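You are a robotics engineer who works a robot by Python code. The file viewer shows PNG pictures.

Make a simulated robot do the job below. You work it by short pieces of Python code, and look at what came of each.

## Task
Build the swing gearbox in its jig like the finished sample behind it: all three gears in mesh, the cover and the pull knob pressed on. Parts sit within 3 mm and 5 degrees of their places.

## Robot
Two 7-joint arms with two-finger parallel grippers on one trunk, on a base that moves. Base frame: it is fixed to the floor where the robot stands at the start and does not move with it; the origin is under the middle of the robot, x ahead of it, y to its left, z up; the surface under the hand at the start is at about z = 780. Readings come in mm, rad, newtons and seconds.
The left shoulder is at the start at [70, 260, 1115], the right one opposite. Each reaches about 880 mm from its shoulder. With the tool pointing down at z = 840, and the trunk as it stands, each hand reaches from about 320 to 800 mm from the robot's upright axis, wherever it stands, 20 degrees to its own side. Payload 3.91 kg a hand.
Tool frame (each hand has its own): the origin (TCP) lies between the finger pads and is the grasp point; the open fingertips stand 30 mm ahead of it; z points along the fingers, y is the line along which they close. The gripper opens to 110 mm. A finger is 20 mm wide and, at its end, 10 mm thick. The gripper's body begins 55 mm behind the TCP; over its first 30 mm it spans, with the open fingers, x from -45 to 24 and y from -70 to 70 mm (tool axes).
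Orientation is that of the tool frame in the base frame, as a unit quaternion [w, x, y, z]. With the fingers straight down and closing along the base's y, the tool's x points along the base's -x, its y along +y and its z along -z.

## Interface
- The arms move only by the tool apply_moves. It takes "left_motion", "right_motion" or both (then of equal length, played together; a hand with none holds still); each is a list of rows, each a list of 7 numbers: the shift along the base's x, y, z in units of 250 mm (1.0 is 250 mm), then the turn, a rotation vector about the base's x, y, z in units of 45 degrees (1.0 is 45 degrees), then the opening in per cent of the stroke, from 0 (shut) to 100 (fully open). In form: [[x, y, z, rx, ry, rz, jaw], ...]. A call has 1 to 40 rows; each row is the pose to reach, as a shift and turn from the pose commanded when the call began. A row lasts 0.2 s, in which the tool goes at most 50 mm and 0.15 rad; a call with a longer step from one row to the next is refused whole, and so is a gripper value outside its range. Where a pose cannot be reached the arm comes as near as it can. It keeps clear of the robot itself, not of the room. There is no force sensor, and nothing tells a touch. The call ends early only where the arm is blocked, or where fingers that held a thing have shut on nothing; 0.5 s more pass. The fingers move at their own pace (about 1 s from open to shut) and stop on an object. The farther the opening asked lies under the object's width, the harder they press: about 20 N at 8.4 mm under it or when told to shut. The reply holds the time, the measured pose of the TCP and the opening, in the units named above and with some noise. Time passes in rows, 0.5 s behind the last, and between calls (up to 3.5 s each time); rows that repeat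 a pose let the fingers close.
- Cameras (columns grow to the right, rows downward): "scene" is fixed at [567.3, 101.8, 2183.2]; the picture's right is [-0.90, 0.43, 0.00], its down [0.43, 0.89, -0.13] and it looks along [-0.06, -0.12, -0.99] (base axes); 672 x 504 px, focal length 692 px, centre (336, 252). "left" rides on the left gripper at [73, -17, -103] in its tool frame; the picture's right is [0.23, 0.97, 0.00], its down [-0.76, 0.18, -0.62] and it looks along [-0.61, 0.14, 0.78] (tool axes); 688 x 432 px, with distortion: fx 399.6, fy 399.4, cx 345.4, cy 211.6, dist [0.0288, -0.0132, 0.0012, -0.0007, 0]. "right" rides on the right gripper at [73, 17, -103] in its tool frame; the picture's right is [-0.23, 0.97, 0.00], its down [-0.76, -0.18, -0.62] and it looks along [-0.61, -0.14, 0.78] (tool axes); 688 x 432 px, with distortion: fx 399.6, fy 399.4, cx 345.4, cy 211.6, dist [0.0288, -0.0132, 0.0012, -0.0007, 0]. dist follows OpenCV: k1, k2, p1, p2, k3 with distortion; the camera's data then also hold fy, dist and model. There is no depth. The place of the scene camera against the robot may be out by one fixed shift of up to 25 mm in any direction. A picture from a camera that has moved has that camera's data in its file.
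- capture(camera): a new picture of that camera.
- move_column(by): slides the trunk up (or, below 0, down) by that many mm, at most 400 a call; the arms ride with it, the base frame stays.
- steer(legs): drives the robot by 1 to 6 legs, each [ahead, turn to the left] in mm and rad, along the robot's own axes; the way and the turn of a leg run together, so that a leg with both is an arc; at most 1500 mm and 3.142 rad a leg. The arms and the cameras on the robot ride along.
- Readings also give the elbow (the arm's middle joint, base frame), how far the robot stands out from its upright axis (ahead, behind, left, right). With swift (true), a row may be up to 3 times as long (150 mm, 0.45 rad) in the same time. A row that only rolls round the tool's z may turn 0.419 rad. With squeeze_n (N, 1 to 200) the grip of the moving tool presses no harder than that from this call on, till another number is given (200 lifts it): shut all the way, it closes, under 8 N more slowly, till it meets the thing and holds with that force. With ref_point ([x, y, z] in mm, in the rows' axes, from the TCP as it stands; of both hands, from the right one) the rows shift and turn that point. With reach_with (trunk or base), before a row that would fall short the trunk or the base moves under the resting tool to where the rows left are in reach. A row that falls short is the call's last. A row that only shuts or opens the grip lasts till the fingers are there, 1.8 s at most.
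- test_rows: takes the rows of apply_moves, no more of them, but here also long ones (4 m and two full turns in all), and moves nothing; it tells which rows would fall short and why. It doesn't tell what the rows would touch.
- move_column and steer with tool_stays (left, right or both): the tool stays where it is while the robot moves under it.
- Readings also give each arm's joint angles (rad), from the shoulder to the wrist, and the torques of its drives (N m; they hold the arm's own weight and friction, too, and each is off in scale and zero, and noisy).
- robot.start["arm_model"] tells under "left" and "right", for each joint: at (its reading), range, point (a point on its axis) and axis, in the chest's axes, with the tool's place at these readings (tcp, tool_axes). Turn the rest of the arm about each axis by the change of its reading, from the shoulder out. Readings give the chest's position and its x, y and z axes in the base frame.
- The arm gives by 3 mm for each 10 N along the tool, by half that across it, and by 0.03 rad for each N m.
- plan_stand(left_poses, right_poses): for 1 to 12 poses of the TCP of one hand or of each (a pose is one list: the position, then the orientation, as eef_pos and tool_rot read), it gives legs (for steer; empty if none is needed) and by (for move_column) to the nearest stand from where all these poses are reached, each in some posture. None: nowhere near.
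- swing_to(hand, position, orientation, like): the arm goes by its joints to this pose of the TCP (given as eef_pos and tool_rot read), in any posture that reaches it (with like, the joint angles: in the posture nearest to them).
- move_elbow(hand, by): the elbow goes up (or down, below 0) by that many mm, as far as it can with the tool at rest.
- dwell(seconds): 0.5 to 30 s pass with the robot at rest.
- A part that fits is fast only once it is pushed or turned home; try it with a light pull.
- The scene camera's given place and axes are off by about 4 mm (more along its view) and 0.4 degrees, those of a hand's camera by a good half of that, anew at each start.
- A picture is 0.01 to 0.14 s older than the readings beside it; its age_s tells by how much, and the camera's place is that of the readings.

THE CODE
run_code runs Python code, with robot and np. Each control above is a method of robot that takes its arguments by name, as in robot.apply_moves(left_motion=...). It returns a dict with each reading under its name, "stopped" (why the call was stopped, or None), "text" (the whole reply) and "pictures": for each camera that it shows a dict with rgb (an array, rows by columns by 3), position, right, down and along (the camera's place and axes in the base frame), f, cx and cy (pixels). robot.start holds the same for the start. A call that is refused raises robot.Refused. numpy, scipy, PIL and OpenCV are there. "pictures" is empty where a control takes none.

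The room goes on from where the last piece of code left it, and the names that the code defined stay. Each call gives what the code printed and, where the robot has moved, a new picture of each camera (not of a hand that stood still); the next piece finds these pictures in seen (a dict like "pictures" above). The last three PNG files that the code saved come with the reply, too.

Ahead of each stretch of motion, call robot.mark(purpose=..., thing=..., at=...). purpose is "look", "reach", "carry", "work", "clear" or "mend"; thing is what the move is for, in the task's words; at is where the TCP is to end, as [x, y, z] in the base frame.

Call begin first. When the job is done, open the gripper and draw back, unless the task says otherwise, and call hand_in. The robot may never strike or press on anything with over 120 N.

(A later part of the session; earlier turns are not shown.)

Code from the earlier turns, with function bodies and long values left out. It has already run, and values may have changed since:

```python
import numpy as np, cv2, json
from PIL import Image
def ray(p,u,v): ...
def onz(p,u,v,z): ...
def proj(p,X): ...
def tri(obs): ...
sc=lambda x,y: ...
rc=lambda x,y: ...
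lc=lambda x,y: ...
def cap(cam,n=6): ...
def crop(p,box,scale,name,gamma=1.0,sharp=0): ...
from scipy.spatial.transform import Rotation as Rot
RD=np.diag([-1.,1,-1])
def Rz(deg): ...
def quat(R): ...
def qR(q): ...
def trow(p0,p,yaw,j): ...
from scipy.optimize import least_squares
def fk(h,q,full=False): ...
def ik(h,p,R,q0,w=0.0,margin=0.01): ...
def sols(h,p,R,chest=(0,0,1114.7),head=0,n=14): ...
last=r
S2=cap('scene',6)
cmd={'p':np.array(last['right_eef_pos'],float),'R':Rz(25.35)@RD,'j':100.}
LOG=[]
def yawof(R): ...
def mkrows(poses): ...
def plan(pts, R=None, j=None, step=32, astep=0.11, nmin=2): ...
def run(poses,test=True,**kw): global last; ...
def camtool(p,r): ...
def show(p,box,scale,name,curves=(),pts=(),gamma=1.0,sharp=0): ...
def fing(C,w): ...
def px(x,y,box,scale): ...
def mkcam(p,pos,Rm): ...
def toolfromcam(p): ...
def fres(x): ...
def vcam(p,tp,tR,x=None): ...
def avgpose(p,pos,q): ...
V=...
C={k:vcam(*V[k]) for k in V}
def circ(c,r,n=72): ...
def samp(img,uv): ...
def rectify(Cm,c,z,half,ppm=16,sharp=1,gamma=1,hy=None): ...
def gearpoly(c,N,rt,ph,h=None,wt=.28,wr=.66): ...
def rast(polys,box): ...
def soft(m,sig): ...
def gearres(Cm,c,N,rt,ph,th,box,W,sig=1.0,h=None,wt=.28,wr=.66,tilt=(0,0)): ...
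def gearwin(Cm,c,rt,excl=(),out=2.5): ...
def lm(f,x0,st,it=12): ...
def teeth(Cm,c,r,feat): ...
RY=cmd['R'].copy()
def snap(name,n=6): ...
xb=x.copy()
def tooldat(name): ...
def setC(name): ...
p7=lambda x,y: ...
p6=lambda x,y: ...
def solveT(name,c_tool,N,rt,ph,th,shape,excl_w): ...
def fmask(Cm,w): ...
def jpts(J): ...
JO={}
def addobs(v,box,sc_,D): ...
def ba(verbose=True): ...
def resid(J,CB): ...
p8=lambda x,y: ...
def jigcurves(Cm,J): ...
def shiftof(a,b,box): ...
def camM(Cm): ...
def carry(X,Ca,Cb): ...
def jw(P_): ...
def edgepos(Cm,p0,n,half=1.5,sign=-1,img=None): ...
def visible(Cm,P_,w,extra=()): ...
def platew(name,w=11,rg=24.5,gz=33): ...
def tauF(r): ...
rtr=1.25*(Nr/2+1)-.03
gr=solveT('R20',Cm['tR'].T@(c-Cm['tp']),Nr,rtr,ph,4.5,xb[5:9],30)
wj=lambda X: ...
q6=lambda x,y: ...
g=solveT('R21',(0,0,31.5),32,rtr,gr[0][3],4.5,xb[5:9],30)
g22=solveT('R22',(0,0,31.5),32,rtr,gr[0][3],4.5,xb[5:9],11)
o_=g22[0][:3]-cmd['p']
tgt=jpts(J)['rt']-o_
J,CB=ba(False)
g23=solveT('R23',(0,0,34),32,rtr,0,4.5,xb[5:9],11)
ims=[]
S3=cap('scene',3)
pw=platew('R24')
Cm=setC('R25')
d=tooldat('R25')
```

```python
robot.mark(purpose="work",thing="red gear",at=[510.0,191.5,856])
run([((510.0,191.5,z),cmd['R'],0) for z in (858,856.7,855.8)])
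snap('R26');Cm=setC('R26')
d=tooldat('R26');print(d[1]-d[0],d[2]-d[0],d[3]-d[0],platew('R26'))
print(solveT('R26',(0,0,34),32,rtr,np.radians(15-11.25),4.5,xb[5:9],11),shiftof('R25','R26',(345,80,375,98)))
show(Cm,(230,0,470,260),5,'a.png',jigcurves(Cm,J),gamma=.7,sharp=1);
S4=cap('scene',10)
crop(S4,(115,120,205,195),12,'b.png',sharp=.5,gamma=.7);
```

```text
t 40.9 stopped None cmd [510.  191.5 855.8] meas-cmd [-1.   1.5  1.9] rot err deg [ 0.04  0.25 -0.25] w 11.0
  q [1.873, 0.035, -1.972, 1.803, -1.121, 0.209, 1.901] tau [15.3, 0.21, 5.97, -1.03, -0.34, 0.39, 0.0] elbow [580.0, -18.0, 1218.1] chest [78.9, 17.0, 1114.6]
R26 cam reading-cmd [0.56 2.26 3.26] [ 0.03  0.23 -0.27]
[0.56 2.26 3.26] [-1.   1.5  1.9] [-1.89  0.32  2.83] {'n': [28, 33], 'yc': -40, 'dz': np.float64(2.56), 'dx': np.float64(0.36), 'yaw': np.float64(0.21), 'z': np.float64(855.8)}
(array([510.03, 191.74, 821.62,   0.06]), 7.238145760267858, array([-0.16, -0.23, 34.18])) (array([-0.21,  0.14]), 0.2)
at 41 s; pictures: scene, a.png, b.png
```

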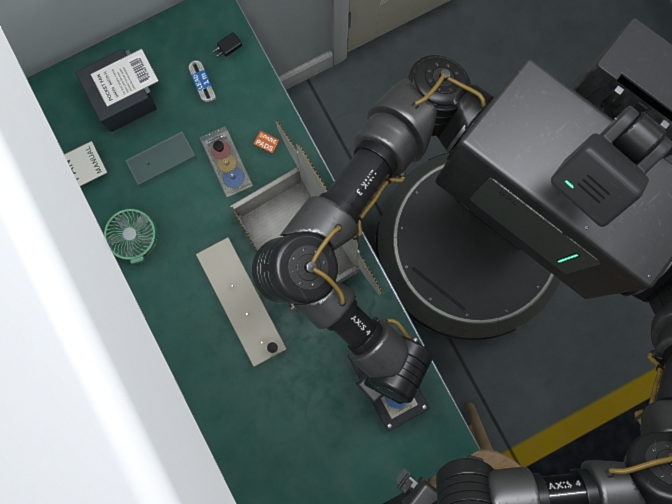

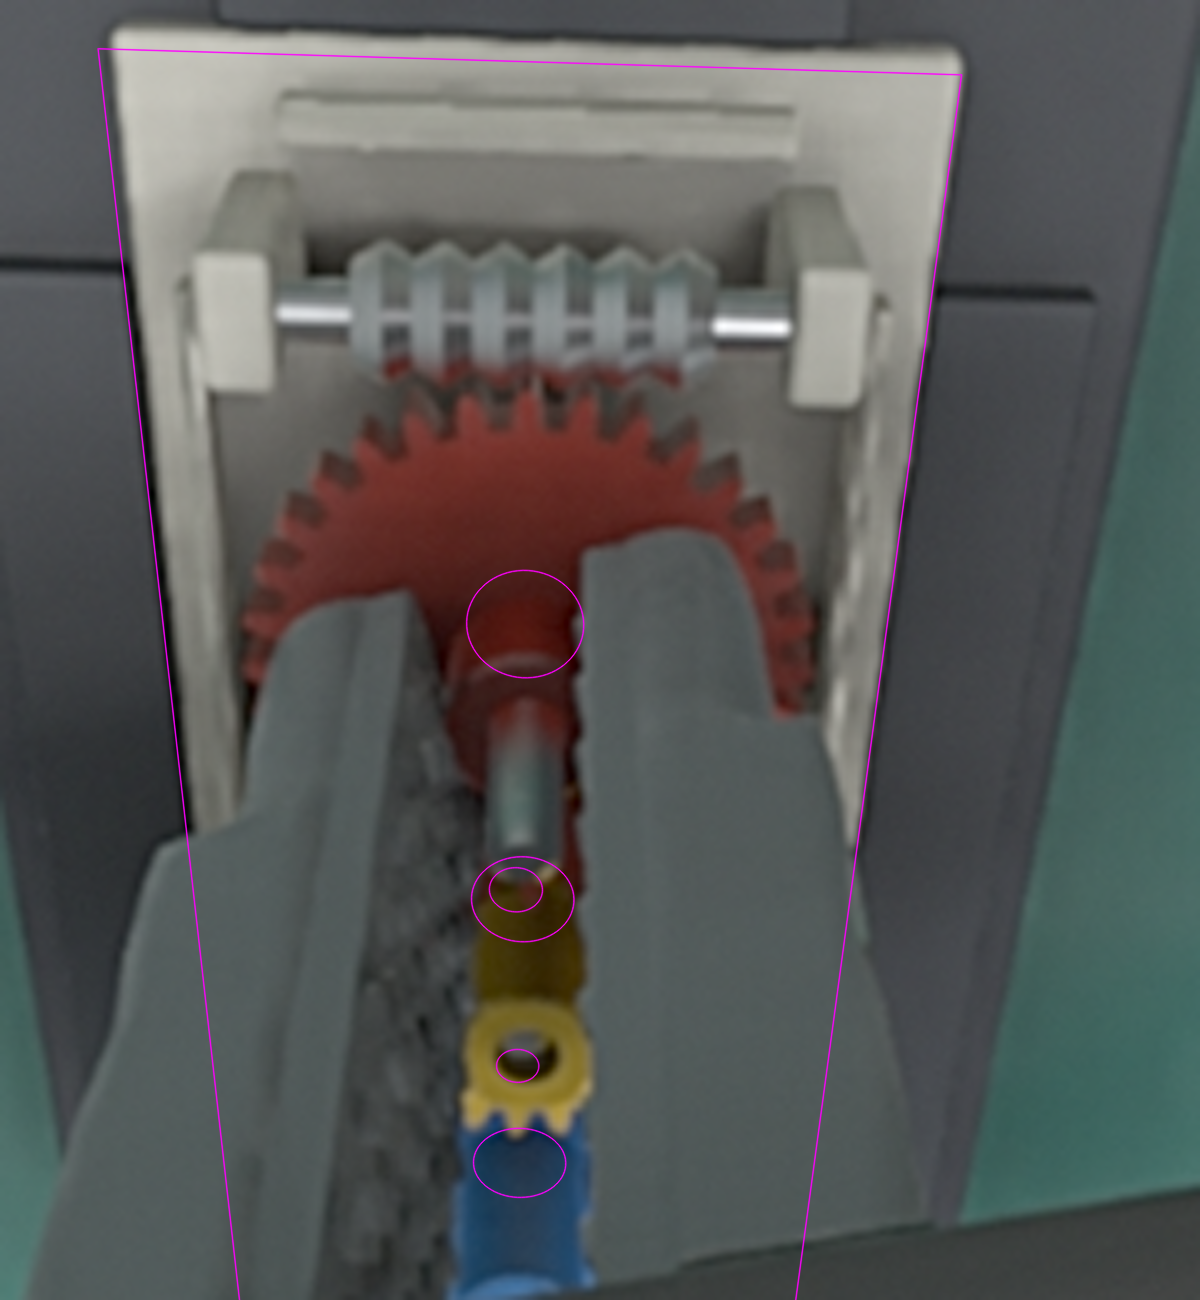

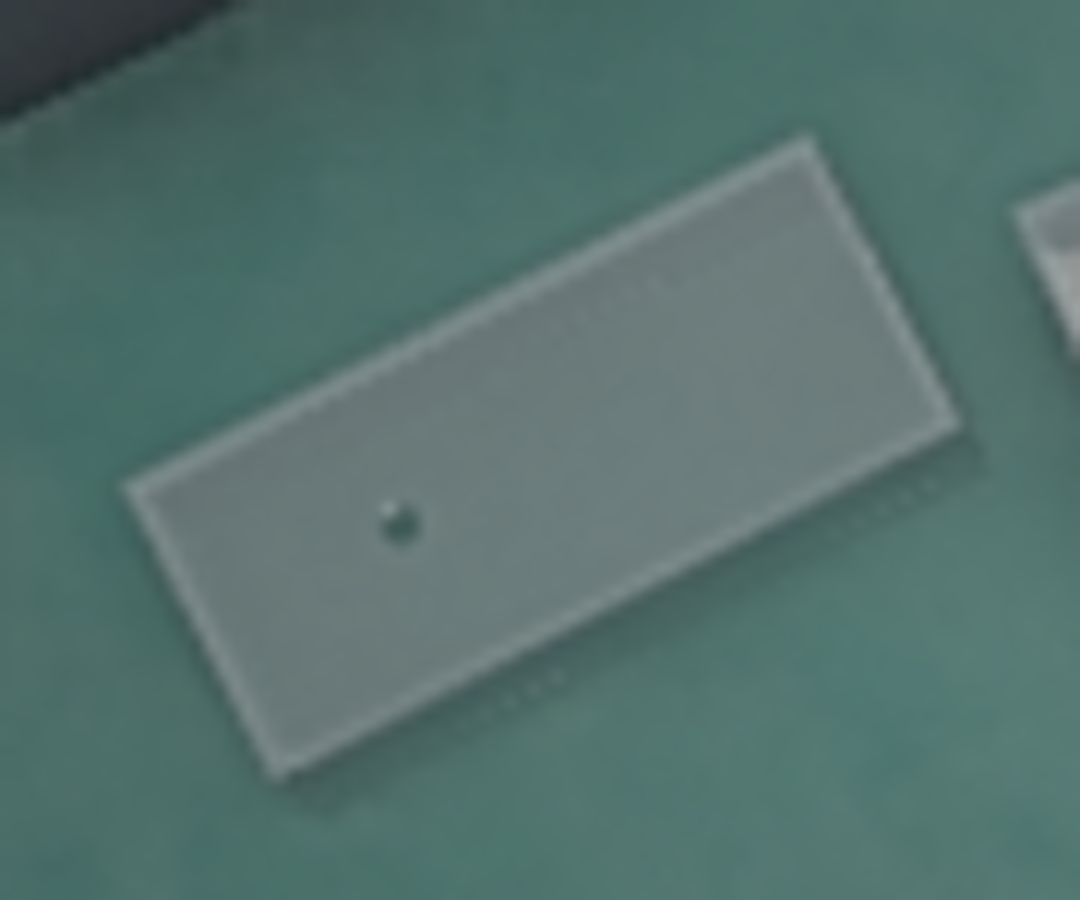

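```python
SC=CB['S2']
cc=[onz(SC,*px(*q,(115,120),12),812) for q in [(122,487),(808,133),(962,427),(272,783)]];ch=onz(SC,*px(399,524,(115,120),12),812)
cc=np.array(cc);print(cc,ch,np.linalg.norm(cc[0]-cc[1]),np.linalg.norm(cc[1]-cc[2]))
dv=(cc[0]-cc[1]+cc[3]-cc[2]);cyaw=np.degrees(np.arctan2(dv[1],dv[0]));cc0=cc.mean(0)+[-2,2.5,0];print(cyaw,cc0)
robot.mark(purpose="clear",thing="red gear",at=[510,191.5,896])
p0=np.array([510,191.5,858.8])
run([(p0,cmd['R'],32)]+[(p0+[0,0,dz],cmd['R'],j) for dz,j in [(8,45),(24,65),(37,76)]])
snap('R27');Cm=setC('R27');print(platew('R27',80,0))
show(Cm,(210,0,470,250),5,'a.png',jigcurves(Cm,J),gamma=.8,sharp=1);
gr2=solveT('R27',Cm['tR'].T@(np.array([510.4,192,824.5])-Cm['tp']),32,rtr,.06,4.5,xb[5:9],80);print('red in jig',gr2)
assert abs(gr2[0][2]-825)<2.3
robot.mark(purpose="reach",thing="cover",at=[cc0[0],cc0[1],880])
RC=Rz(180+cyaw)@RD
run(plan([(600,150,902),(690,-10,902),(722,-260,894),(cc0[0],cc0[1],880)],R=RC,step=46))
snap('R28');Cm=setC('R28')
crop(Cm,(170,0,520,260),4,'b.png',gamma=.8,sharp=1);
```

```text
[[ 802.4  -423.09  812.  ]
 [ 669.88 -429.42  812.  ]
 [ 667.24 -369.97  812.  ]
 [ 799.92 -363.97  812.  ]] [ 761.9  -396.36  812.  ] 132.667583148517 59.510782951976836
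2.662570609161036 [ 732.86 -394.11  812.  ]
t 42.1 stopped None cmd [510.  191.5 895.8] meas-cmd [-0.9 -0.3  1.2] rot err deg [ 0.16  0.02 -0.09] w 83.6
  q [1.941, 0.052, -1.922, 1.82, -1.161, 0.279, 1.906] tau [17.49, 2.24, 7.98, -2.34, 0.06, 0.12, -0.04] elbow [573.3, -28.7, 1241.0] chest [78.9, 16.8, 1114.5]
R27 cam reading-cmd [-0.39  0.56  1.73] [ 0.1   0.04 -0.13]
{'n': [115, 115], 'yc': 2, 'dz': np.float64(1.32), 'dx': np.float64(0.26), 'yaw': np.float64(-0.01), 'z': np.float64(895.8)}
red in jig (array([510.12, 191.99, 824.57,   0.06]), 10.102564537072809, array([-0.28, -0.26, 71.24]))
t 46.0 stopped None cmd [ 732.86 -394.11  880.  ] meas-cmd [-0.36  0.11 -0.3 ] rot err deg [ 0.11  0.12 -0.37] w 83.6
  q [2.293, 1.279, -2.477, 1.445, -1.395, 0.216, -1.075] tau [10.88, -15.45, 7.28, -1.31, -0.01, -0.01, -0.04] elbow [505.8, -465.1, 1179.3] chest [80.4, 17.5, 1114.8]
R28 cam reading-cmd [-0.26  2.08  0.02] [ 0.18  0.21 -0.36]
at 46 s; pictures: scene, right, a.png, b.png
```

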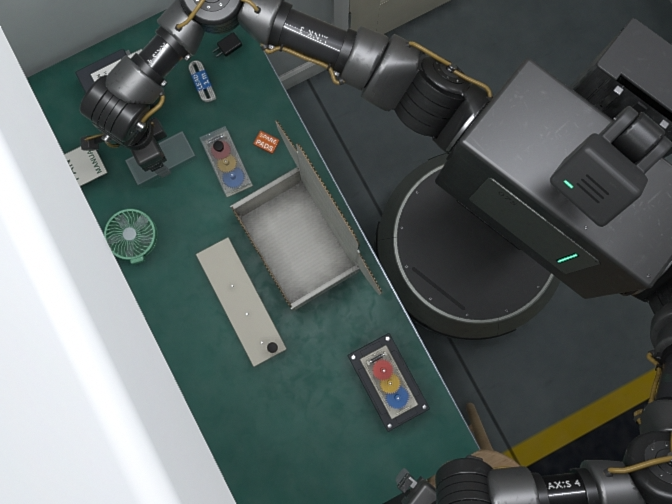

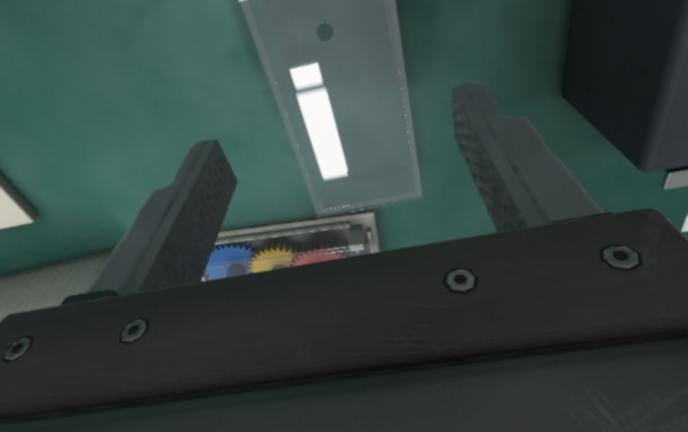

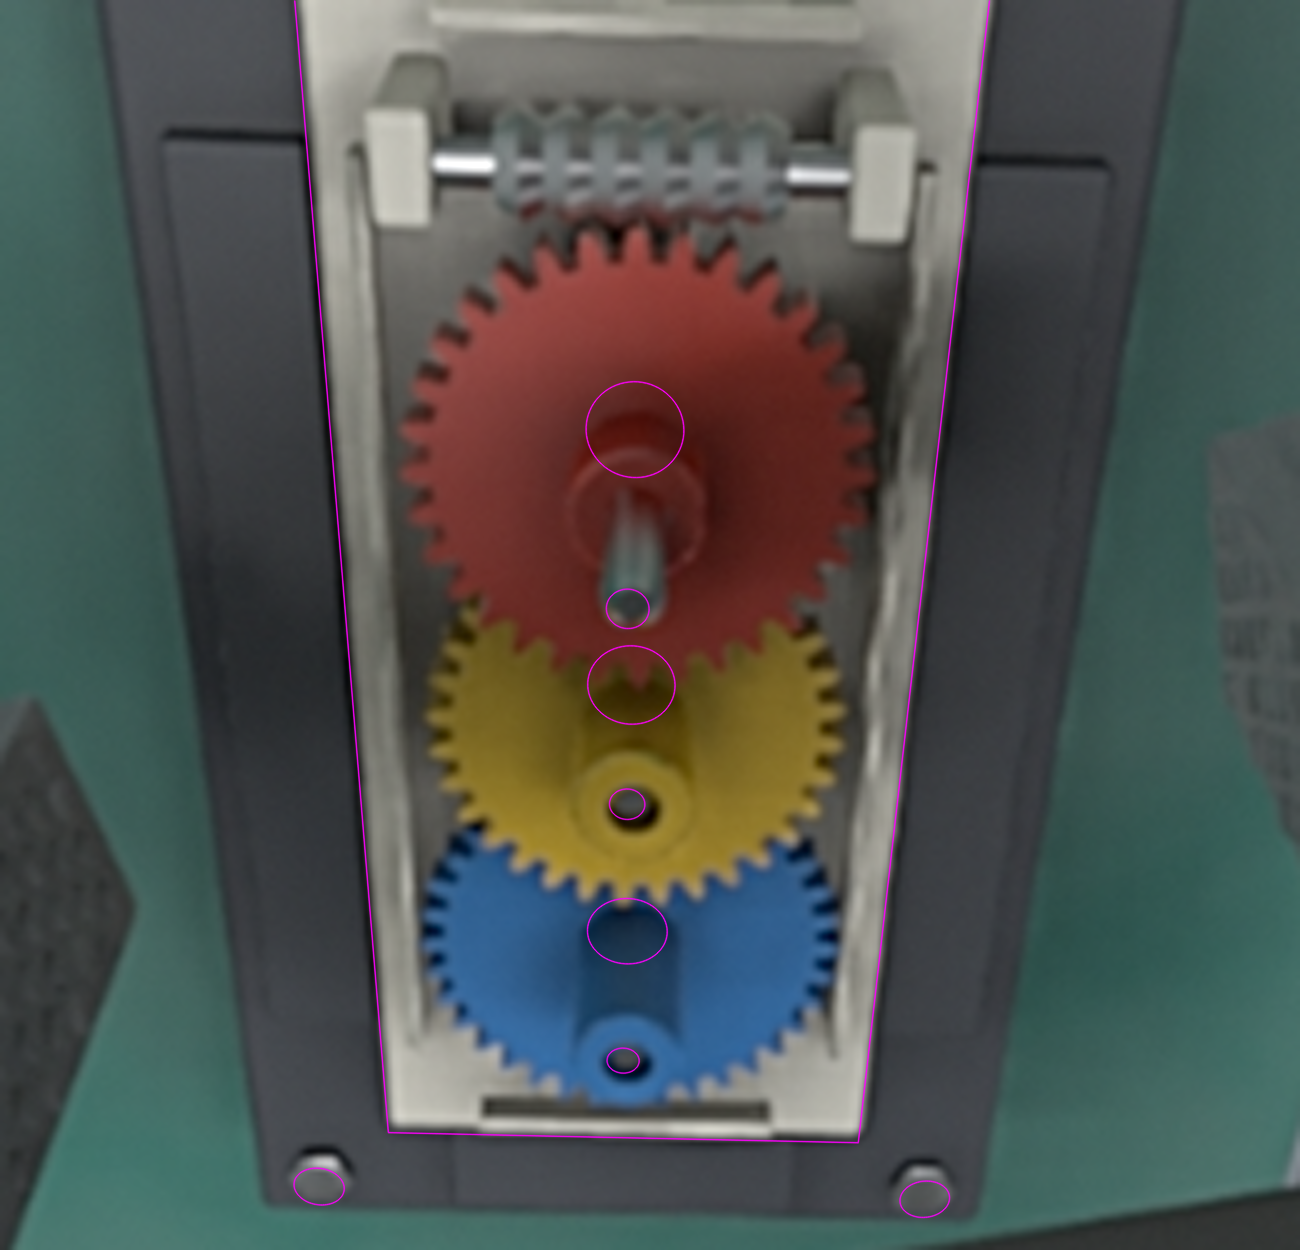

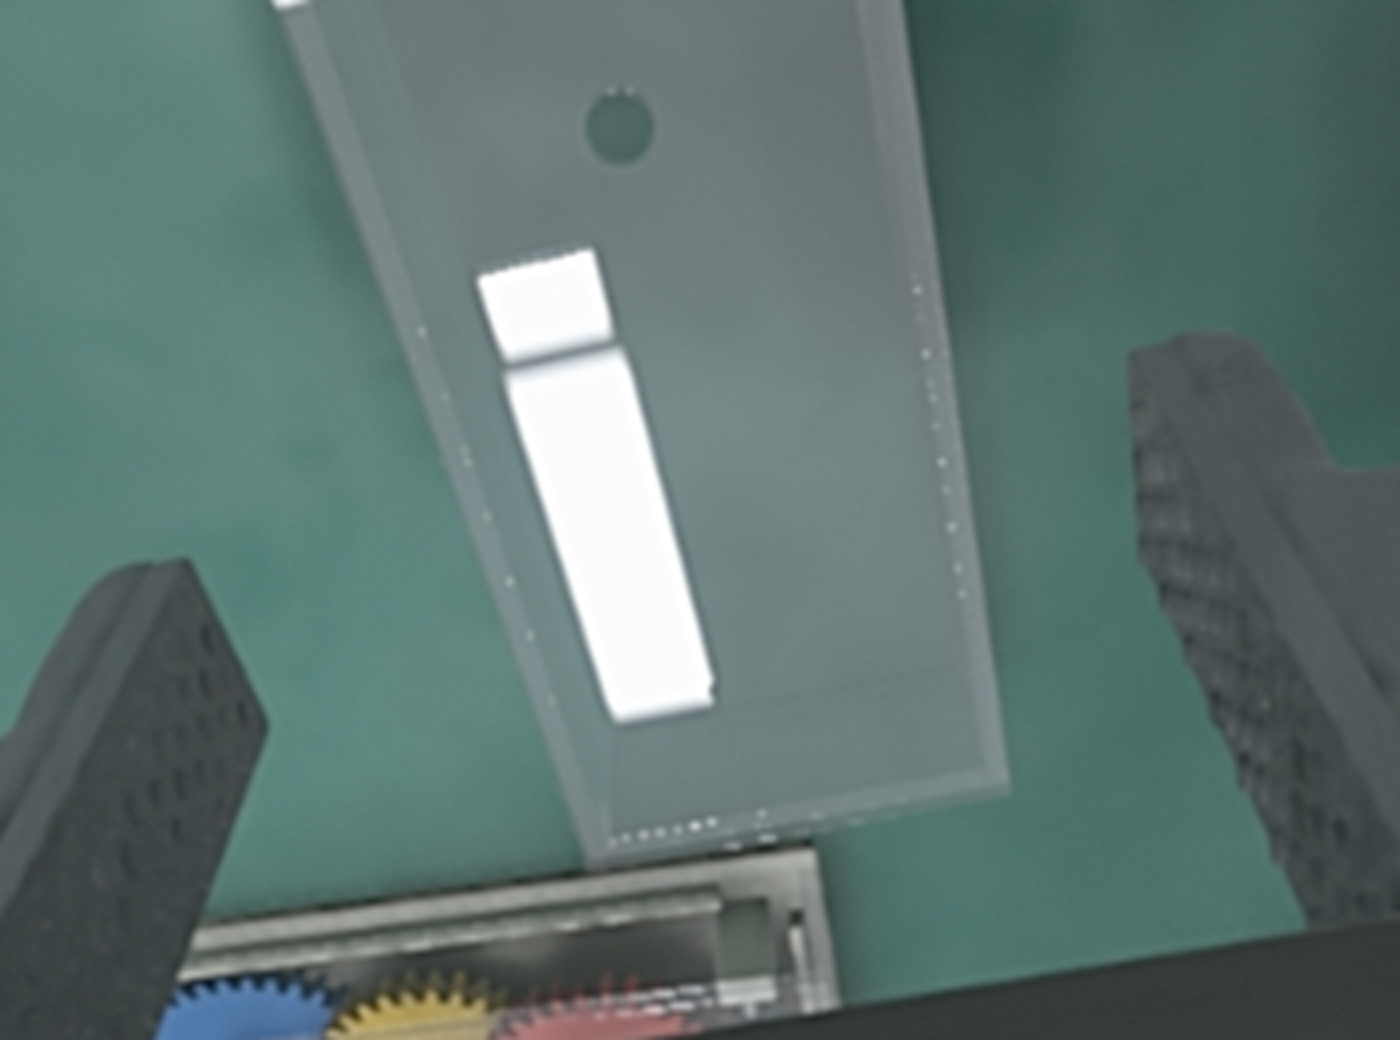

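```python
CW,CL,CH=29.65,66.3,27.4   # half width, half length, hole from centre (local +x)
def cw(Pc,P_): return np.array(P_,float)@Rz(Pc[3]).T+Pc[:3]
def coverfit(Cm,Pc,w,img=None,end=True,xs=np.arange(-60,62,2.),hw=CW,it=3,fixz=None,hole=True):
    Pc=np.array(Pc,float); g=(Cm['rgbf'][...,0]/Cm['rgbf'][...,1].clip(5)*100) if img is None else img
    rh=3.3;hx=CH
    for _ in range(it):
        O=[];M=Rz(Pc[3]);half=2.5 if _==0 else 1.2
        for sg in(-1,1):
            for x in xs:
                p0=cw(Pc,(x,sg*hw,0));n=M@[0,sg,0]
                if visible(Cm,p0,w): t,a=edgepos(Cm,p0,n,half,-1,g);O.append((sg,proj(Cm,p0+t*n)[0]))
        if end:
            for y in np.arange(-26,27,2.):
                p0=cw(Pc,(-CL,y,0));n=M@[-1,0,0]
                if visible(Cm,p0,w) and y>8: t,a=edgepos(Cm,p0,n,half*1.4,-1,g);O.append((2,proj(Cm,p0+t*n)[0]))
        if hole:
            for th in np.arange(0,360,15):
                n=Rz(th)@[1,0,0];p0=cw(Pc,(hx,0,0))+rh*n
                t,a=edgepos(Cm,p0,n,half,1,g);O.append((3,proj(Cm,p0+t*n)[0]))
        rays=np.array([ray(Cm,*uv)[1] for _,uv in O]);kind=np.array([k for k,_ in O]);o=Cm['position']
        def f(x):
            z=x[2] if fixz is None else fixz
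            L=(o+rays*((z-o[2])/rays[:,2])[:,None]-[x[0],x[1],z])@Rz(x[3])
            e=np.where(np.abs(kind)==1,L[:,1]-kind*hw,np.where(kind==2,L[:,0]+CL,np.hypot(L[:,0]-x[5],L[:,1]-x[6])-x[4]))
            return np.r_[e,(x[5]-CH)*(.05 if end else 10),x[2]-z]
        r_=least_squares(f,np.r_[Pc,rh,hx,0],loss='soft_l1',f_scale=.1);Pc=r_.x[:4];rh,hx=r_.x[4:6]
    return Pc,dict(rh=round(rh,2),hx=round(hx,2),hy=round(r_.x[6],2),rms=round(float(np.sqrt(np.mean(r_.fun**2))),3),n=len(O))
def covercurves(Cm,Pc,h=30):
    R_=[(CL,CW),(CL,-CW),(-CL,-CW),(-CL,CW),(CL,CW)]
    L=np.vstack([np.linspace(R_[i],R_[i+1],20) for i in range(4)])
    return [proj(Cm,cw(Pc,np.c_[L,np.full(len(L),z)])) for z in ((0,-h) if h else (0,))]+[proj(Cm,circ(cw(Pc,(CH,0,0)),3.3))]
Cm=C['R28']
Pc,inf=coverfit(Cm,[*cc0,cyaw],83);print(Pc,inf, yawof(Cm['tR']))
show(Cm,(200,0,460,240),5,'a.png',covercurves(Cm,Pc),gamma=.8,sharp=1);
```

```text
[ 726.51 -395.55  808.93    2.49] {'rh': np.float64(3.33), 'hx': np.float64(32.82), 'hy': np.float64(0.18), 'rms': 0.154, 'n': 138} -177.69791349884326
at 46 s; pictures: a.png
```

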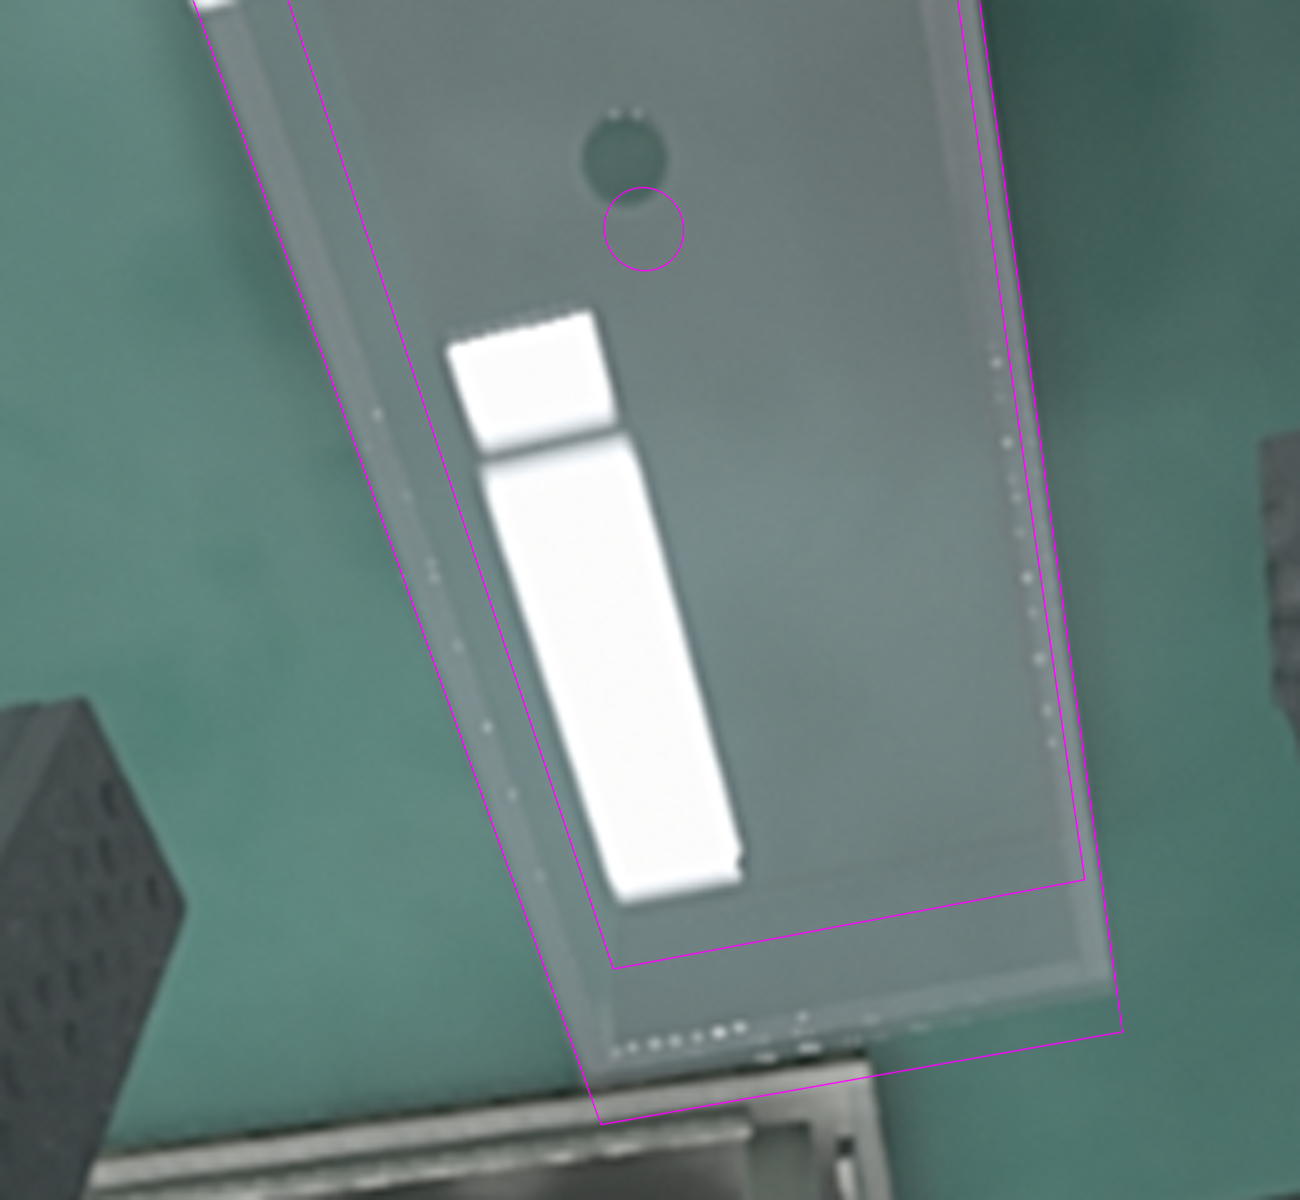

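```python
Pc,inf=coverfit(Cm,[732,-395.3,809,2.5],83,end=False);print(Pc,inf)
for z in (809,811,813):
    a=onz(Cm,*px(1113,987,(200,0),5),z);b=onz(Cm,*px(625,161,(200,0),5),z);print(z,Rz(-Pc[3])@(a-b),b)
print(tri([(Cm,*px(625,161,(200,0),5)),(C['R1'],*rc(400,854))]),tri([(Cm,*px(1113,987,(200,0),5)),(C['R1'],*rc(168,611))]))
print('printer',onz(Cm,562,93,781),tri([(Cm,640,170),(SC,*px(528,402,(60,30),6))]))
print('sample base corner',tri([(Cm,*px(870,1062,(200,0),5)),(C['R1'],*px(205,700,(200,15),7))]))
show(Cm,(200,0,460,240),5,'a.png',covercurves(Cm,Pc),gamma=.8,sharp=1);
```

```text
[ 731.92 -395.31  808.87    2.5 ] {'rh': np.float64(3.33), 'hx': np.float64(27.4), 'hy': np.float64(0.18), 'rms': 0.073, 'n': 123}
809 [-92.84 -29.44   0.  ] [ 759.36 -394.03  809.  ]
811 [-91.76 -29.1    0.  ] [ 759.86 -394.23  811.  ]
813 [-90.69 -28.76   0.  ] [ 760.35 -394.42  813.  ]
(array([ 759.09, -393.76,  807.63]), [0.16, 0.16]) (array([ 667.24, -426.95,  807.68]), [0.72, 0.72])
printer [ 700.33 -505.48  781.  ] (array([ 700.03, -506.97,  853.39]), [2.18, 2.18])
sample base corner (array([ 639.64, -404.5 ,  785.13]), [6.35, 6.35])
at 46 s; pictures: a.png
```

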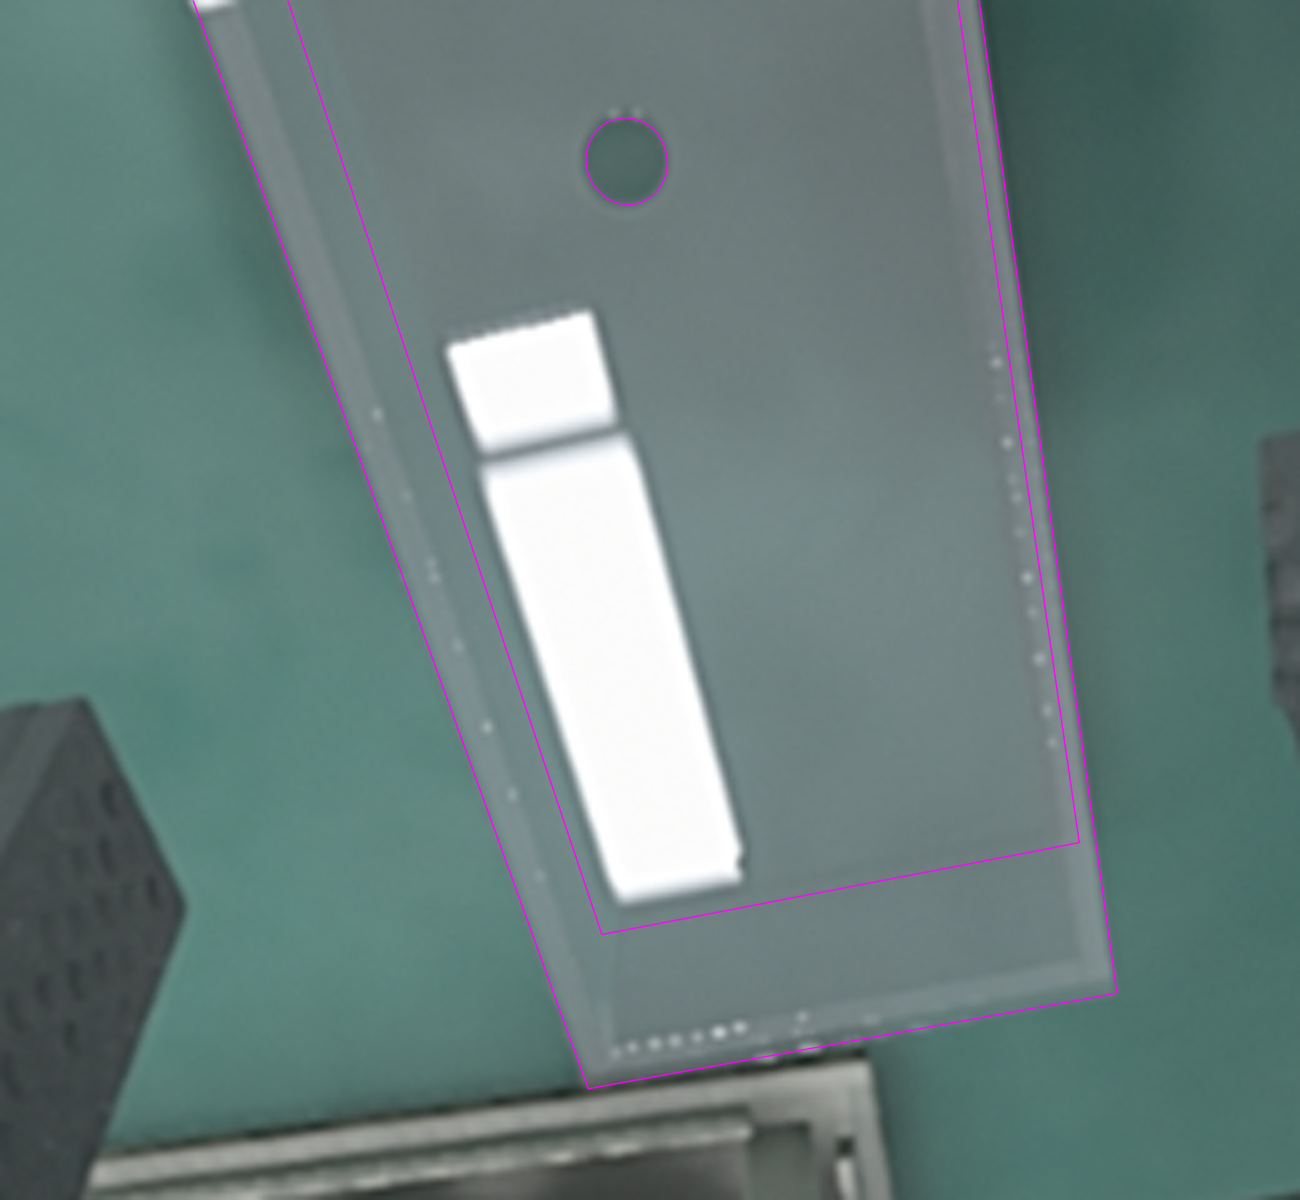

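```python
robot.mark(purpose="reach",thing="cover",at=[732.2,-395.3,823])
RC=Rz(182.8)@RD
run(plan([(732.2,-395.3,850),(732.2,-395.3,823)],R=RC,j=70,step=24))
snap('R29',3);Cm=setC('R29')
P29,inf=coverfit(Cm,Pc,77,end=False);print(P29,inf,yawof(Cm['tR']))
assert np.abs(P29[:2]-cmd['p'][:2]).max()<2
run([(cmd['p'],cmd['R'],0)],test=False)
snap('R30',6);Cm=setC('R30')
P30,inf=coverfit(Cm,P29,58,end=False);print(P30,inf,yawof(Cm['tR']))
show(Cm,(180,0,500,280),4,'a.png',covercurves(Cm,P30),gamma=.8,sharp=1);
```

```text
t 47.3 stopped None cmd [ 732.2 -395.3  823. ] meas-cmd [-0.9  2.  15.7] rot err deg [-2.62 -0.64 -0.05] w 77.3
  q [2.072, 1.293, -2.34, 1.44, -1.323, 0.127, -1.061] tau [1.56, -5.29, 1.22, 0.7, 1.29, 1.23, 0.14] elbow [516.2, -460.4, 1157.3] chest [76.0, 20.3, 1114.3]
R29 cam reading-cmd [-1.14  3.69 15.98] [-2.5  -0.65 -0.16]
[ 733.   -395.23  811.2     2.81] {'rh': np.float64(3.97), 'hx': np.float64(27.4), 'hy': np.float64(0.32), 'rms': 0.7, 'n': 100} -177.3109566190824
t 52.5 stopped None cmd [ 732.2 -395.3  823. ] meas-cmd [-0.9 -2.8 15.2] rot err deg [-3.31 -0.65 -0.28] w 47.8
  q [2.073, 1.293, -2.34, 1.436, -1.332, 0.115, -1.065] tau [2.24, -8.31, 3.26, 6.39, 2.72, 3.13, 0.17] elbow [516.2, -460.4, 1157.3] chest [75.2, 19.1, 1114.5]
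R30 cam reading-cmd [-0.75 -2.94 16.53] [-3.31 -0.6  -0.06]
[ 731.82 -393.97  807.2     3.32] {'rh': np.float64(3.29), 'hx': np.float64(27.4), 'hy': np.float64(-0.34), 'rms': 0.626, 'n': 76} -177.31716485199325
at 53 s; pictures: scene, right, left, a.png
```

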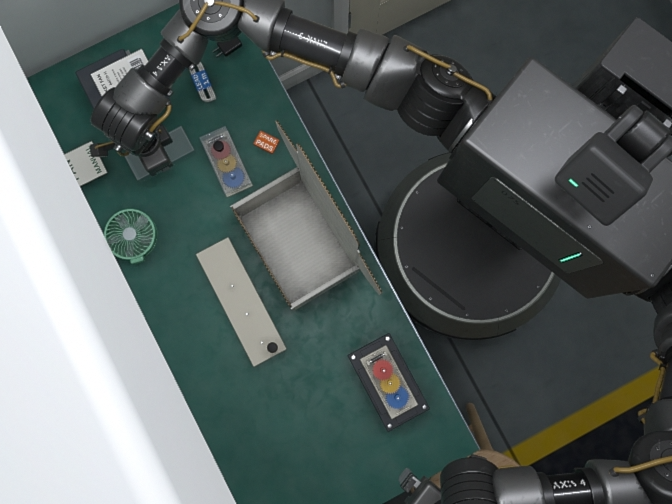

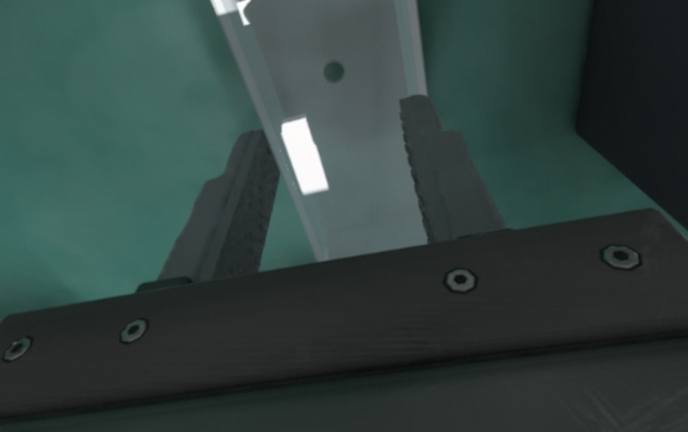

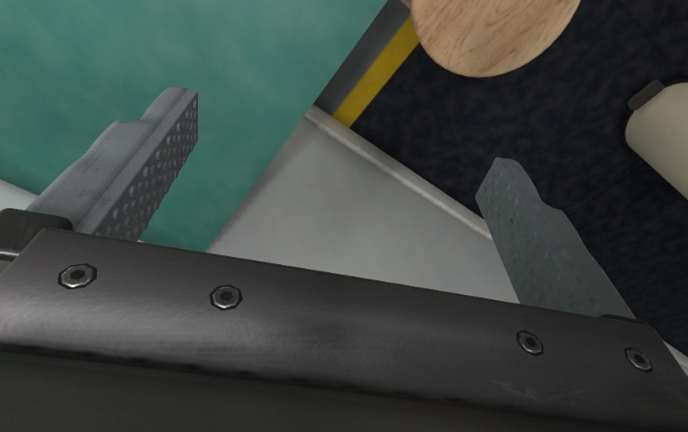

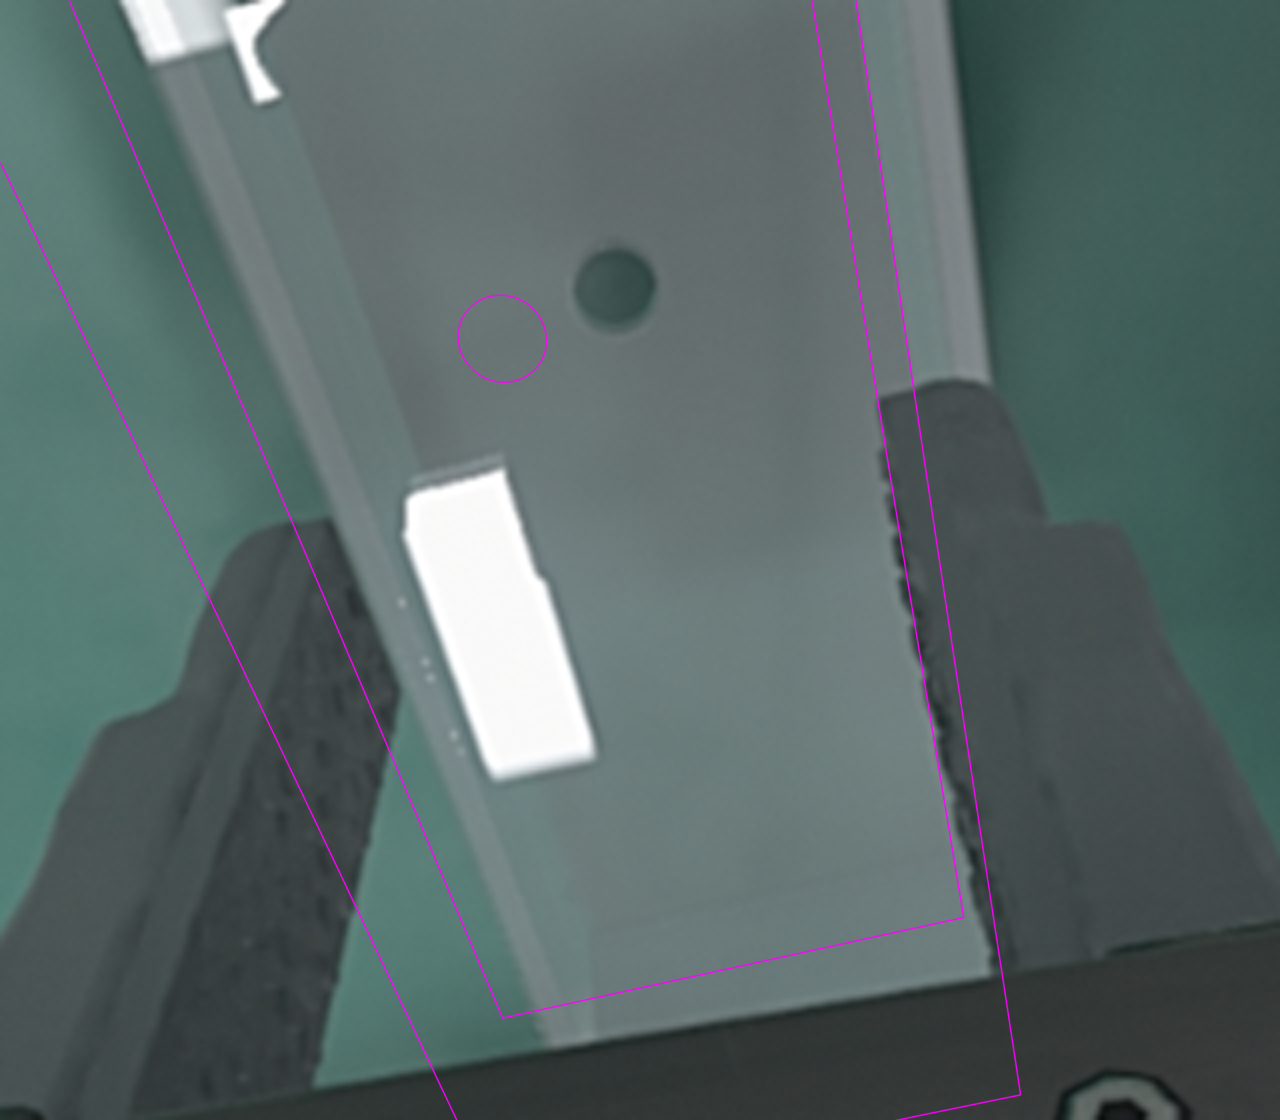

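```python
def setCm(name):
    tp,a,b,c_,Ra,Rb,Rk=tooldat(name)
    Rm=Rot.from_matrix([Ra,Rb]).mean(weights=[2,1]).as_matrix(); t=(a+b)/2-[-.5,.8,0]
    C[name]=vcam(V[name][0],t,Rm); C[name]['tp']=t; C[name]['tR']=Rm
    return C[name]
for k,n in [('R29','a.png'),('R30','b.png')]:
    Cm=setCm(k); show(Cm,(120,0,688,300),2.5,n,covercurves(Cm,Pc),gamma=.8,sharp=1)
print(LOG[-2][1]['text']);print(LOG[-1][1]['text'])
S5=cap('scene',4)
Image.fromarray(np.hstack([crop(S4,(60,20,260,220),4,None),crop(S5,(60,20,260,220),4,None)])).save('c.png')
```

```text
time: 47.3
left_eef_pos: [535.3, 391.6, 1109.5]
left_tool_rot: [0.002, -0.22, 0.976, -0.002]
left_width: 109.8
left_joint angles: [2.278, 0.12, -2.075, 1.248, -1.459, 0.784, 2.557]
left_joint torques: [14.93, -1.02, 4.03, -3.84, -0.59, -0.26, 0.32]
left_elbow: [291.1, 429.3, 1351.2]
right_eef_pos: [731.3, -393.3, 838.7]
right_tool_rot: [0.023, 0.999, 0.024, 0.005]
right_width: 77.3
right_joint angles: [2.072, 1.293, -2.34, 1.44, -1.323, 0.127, -1.061]
right_joint torques: [1.56, -5.29, 1.22, 0.7, 1.29, 1.23, 0.14]
right_elbow: [516.2, -460.4, 1157.3]
right joints allow a turn about the tool's z of: [4.014, -1.92]
trunk travel left (down, up): [-625.0, 315.0]
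robot x, y, heading: [78.2, 18.6, 0.439]
stands out: [625.0, 284.0, 364.0, 713.0]
chest position: [76.0, 20.3, 1114.3]
chest axes: [[0.9038, 0.428, 0.0023], [-0.428, 0.9038, -0.0036], [-0.0036, 0.0023, 1.0]]
time: 52.5
left_eef_pos: [534.6, 390.1, 1110.9]
left_tool_rot: [0.003, -0.22, 0.976, -0.001]
left_width: 109.8
left_joint angles: [2.279, 0.12, -2.077, 1.244, -1.463, 0.787, 2.553]
left_joint torques: [14.73, -0.66, 4.16, -3.59, -0.5, -0.33, 0.38]
left_elbow: [291.1, 429.3, 1351.2]
right_eef_pos: [731.3, -398.1, 838.2]
right_tool_rot: [0.029, 0.999, 0.022, 0.005]
right_width: 47.8
right_joint angles: [2.073, 1.293, -2.34, 1.436, -1.332, 0.115, -1.065]
right_joint torques: [2.24, -8.31, 3.26, 6.39, 2.72, 3.13, 0.17]
right_elbow: [516.2, -460.4, 1157.3]
right joints allow a turn about the tool's z of: [4.014, -1.92]
trunk travel left (down, up): [-625.0, 315.0]
robot x, y, heading: [78.3, 18.6, 0.439]
stands out: [624.0, 284.0, 362.0, 716.0]
chest position: [75.2, 19.1, 1114.5]
chest axes: [[0.9038, 0.428, 0.0031], [-0.428, 0.9038, -0.0026], [-0.0039, 0.001, 1.0]]
at 56 s; pictures: a.png, b.png, c.png
```

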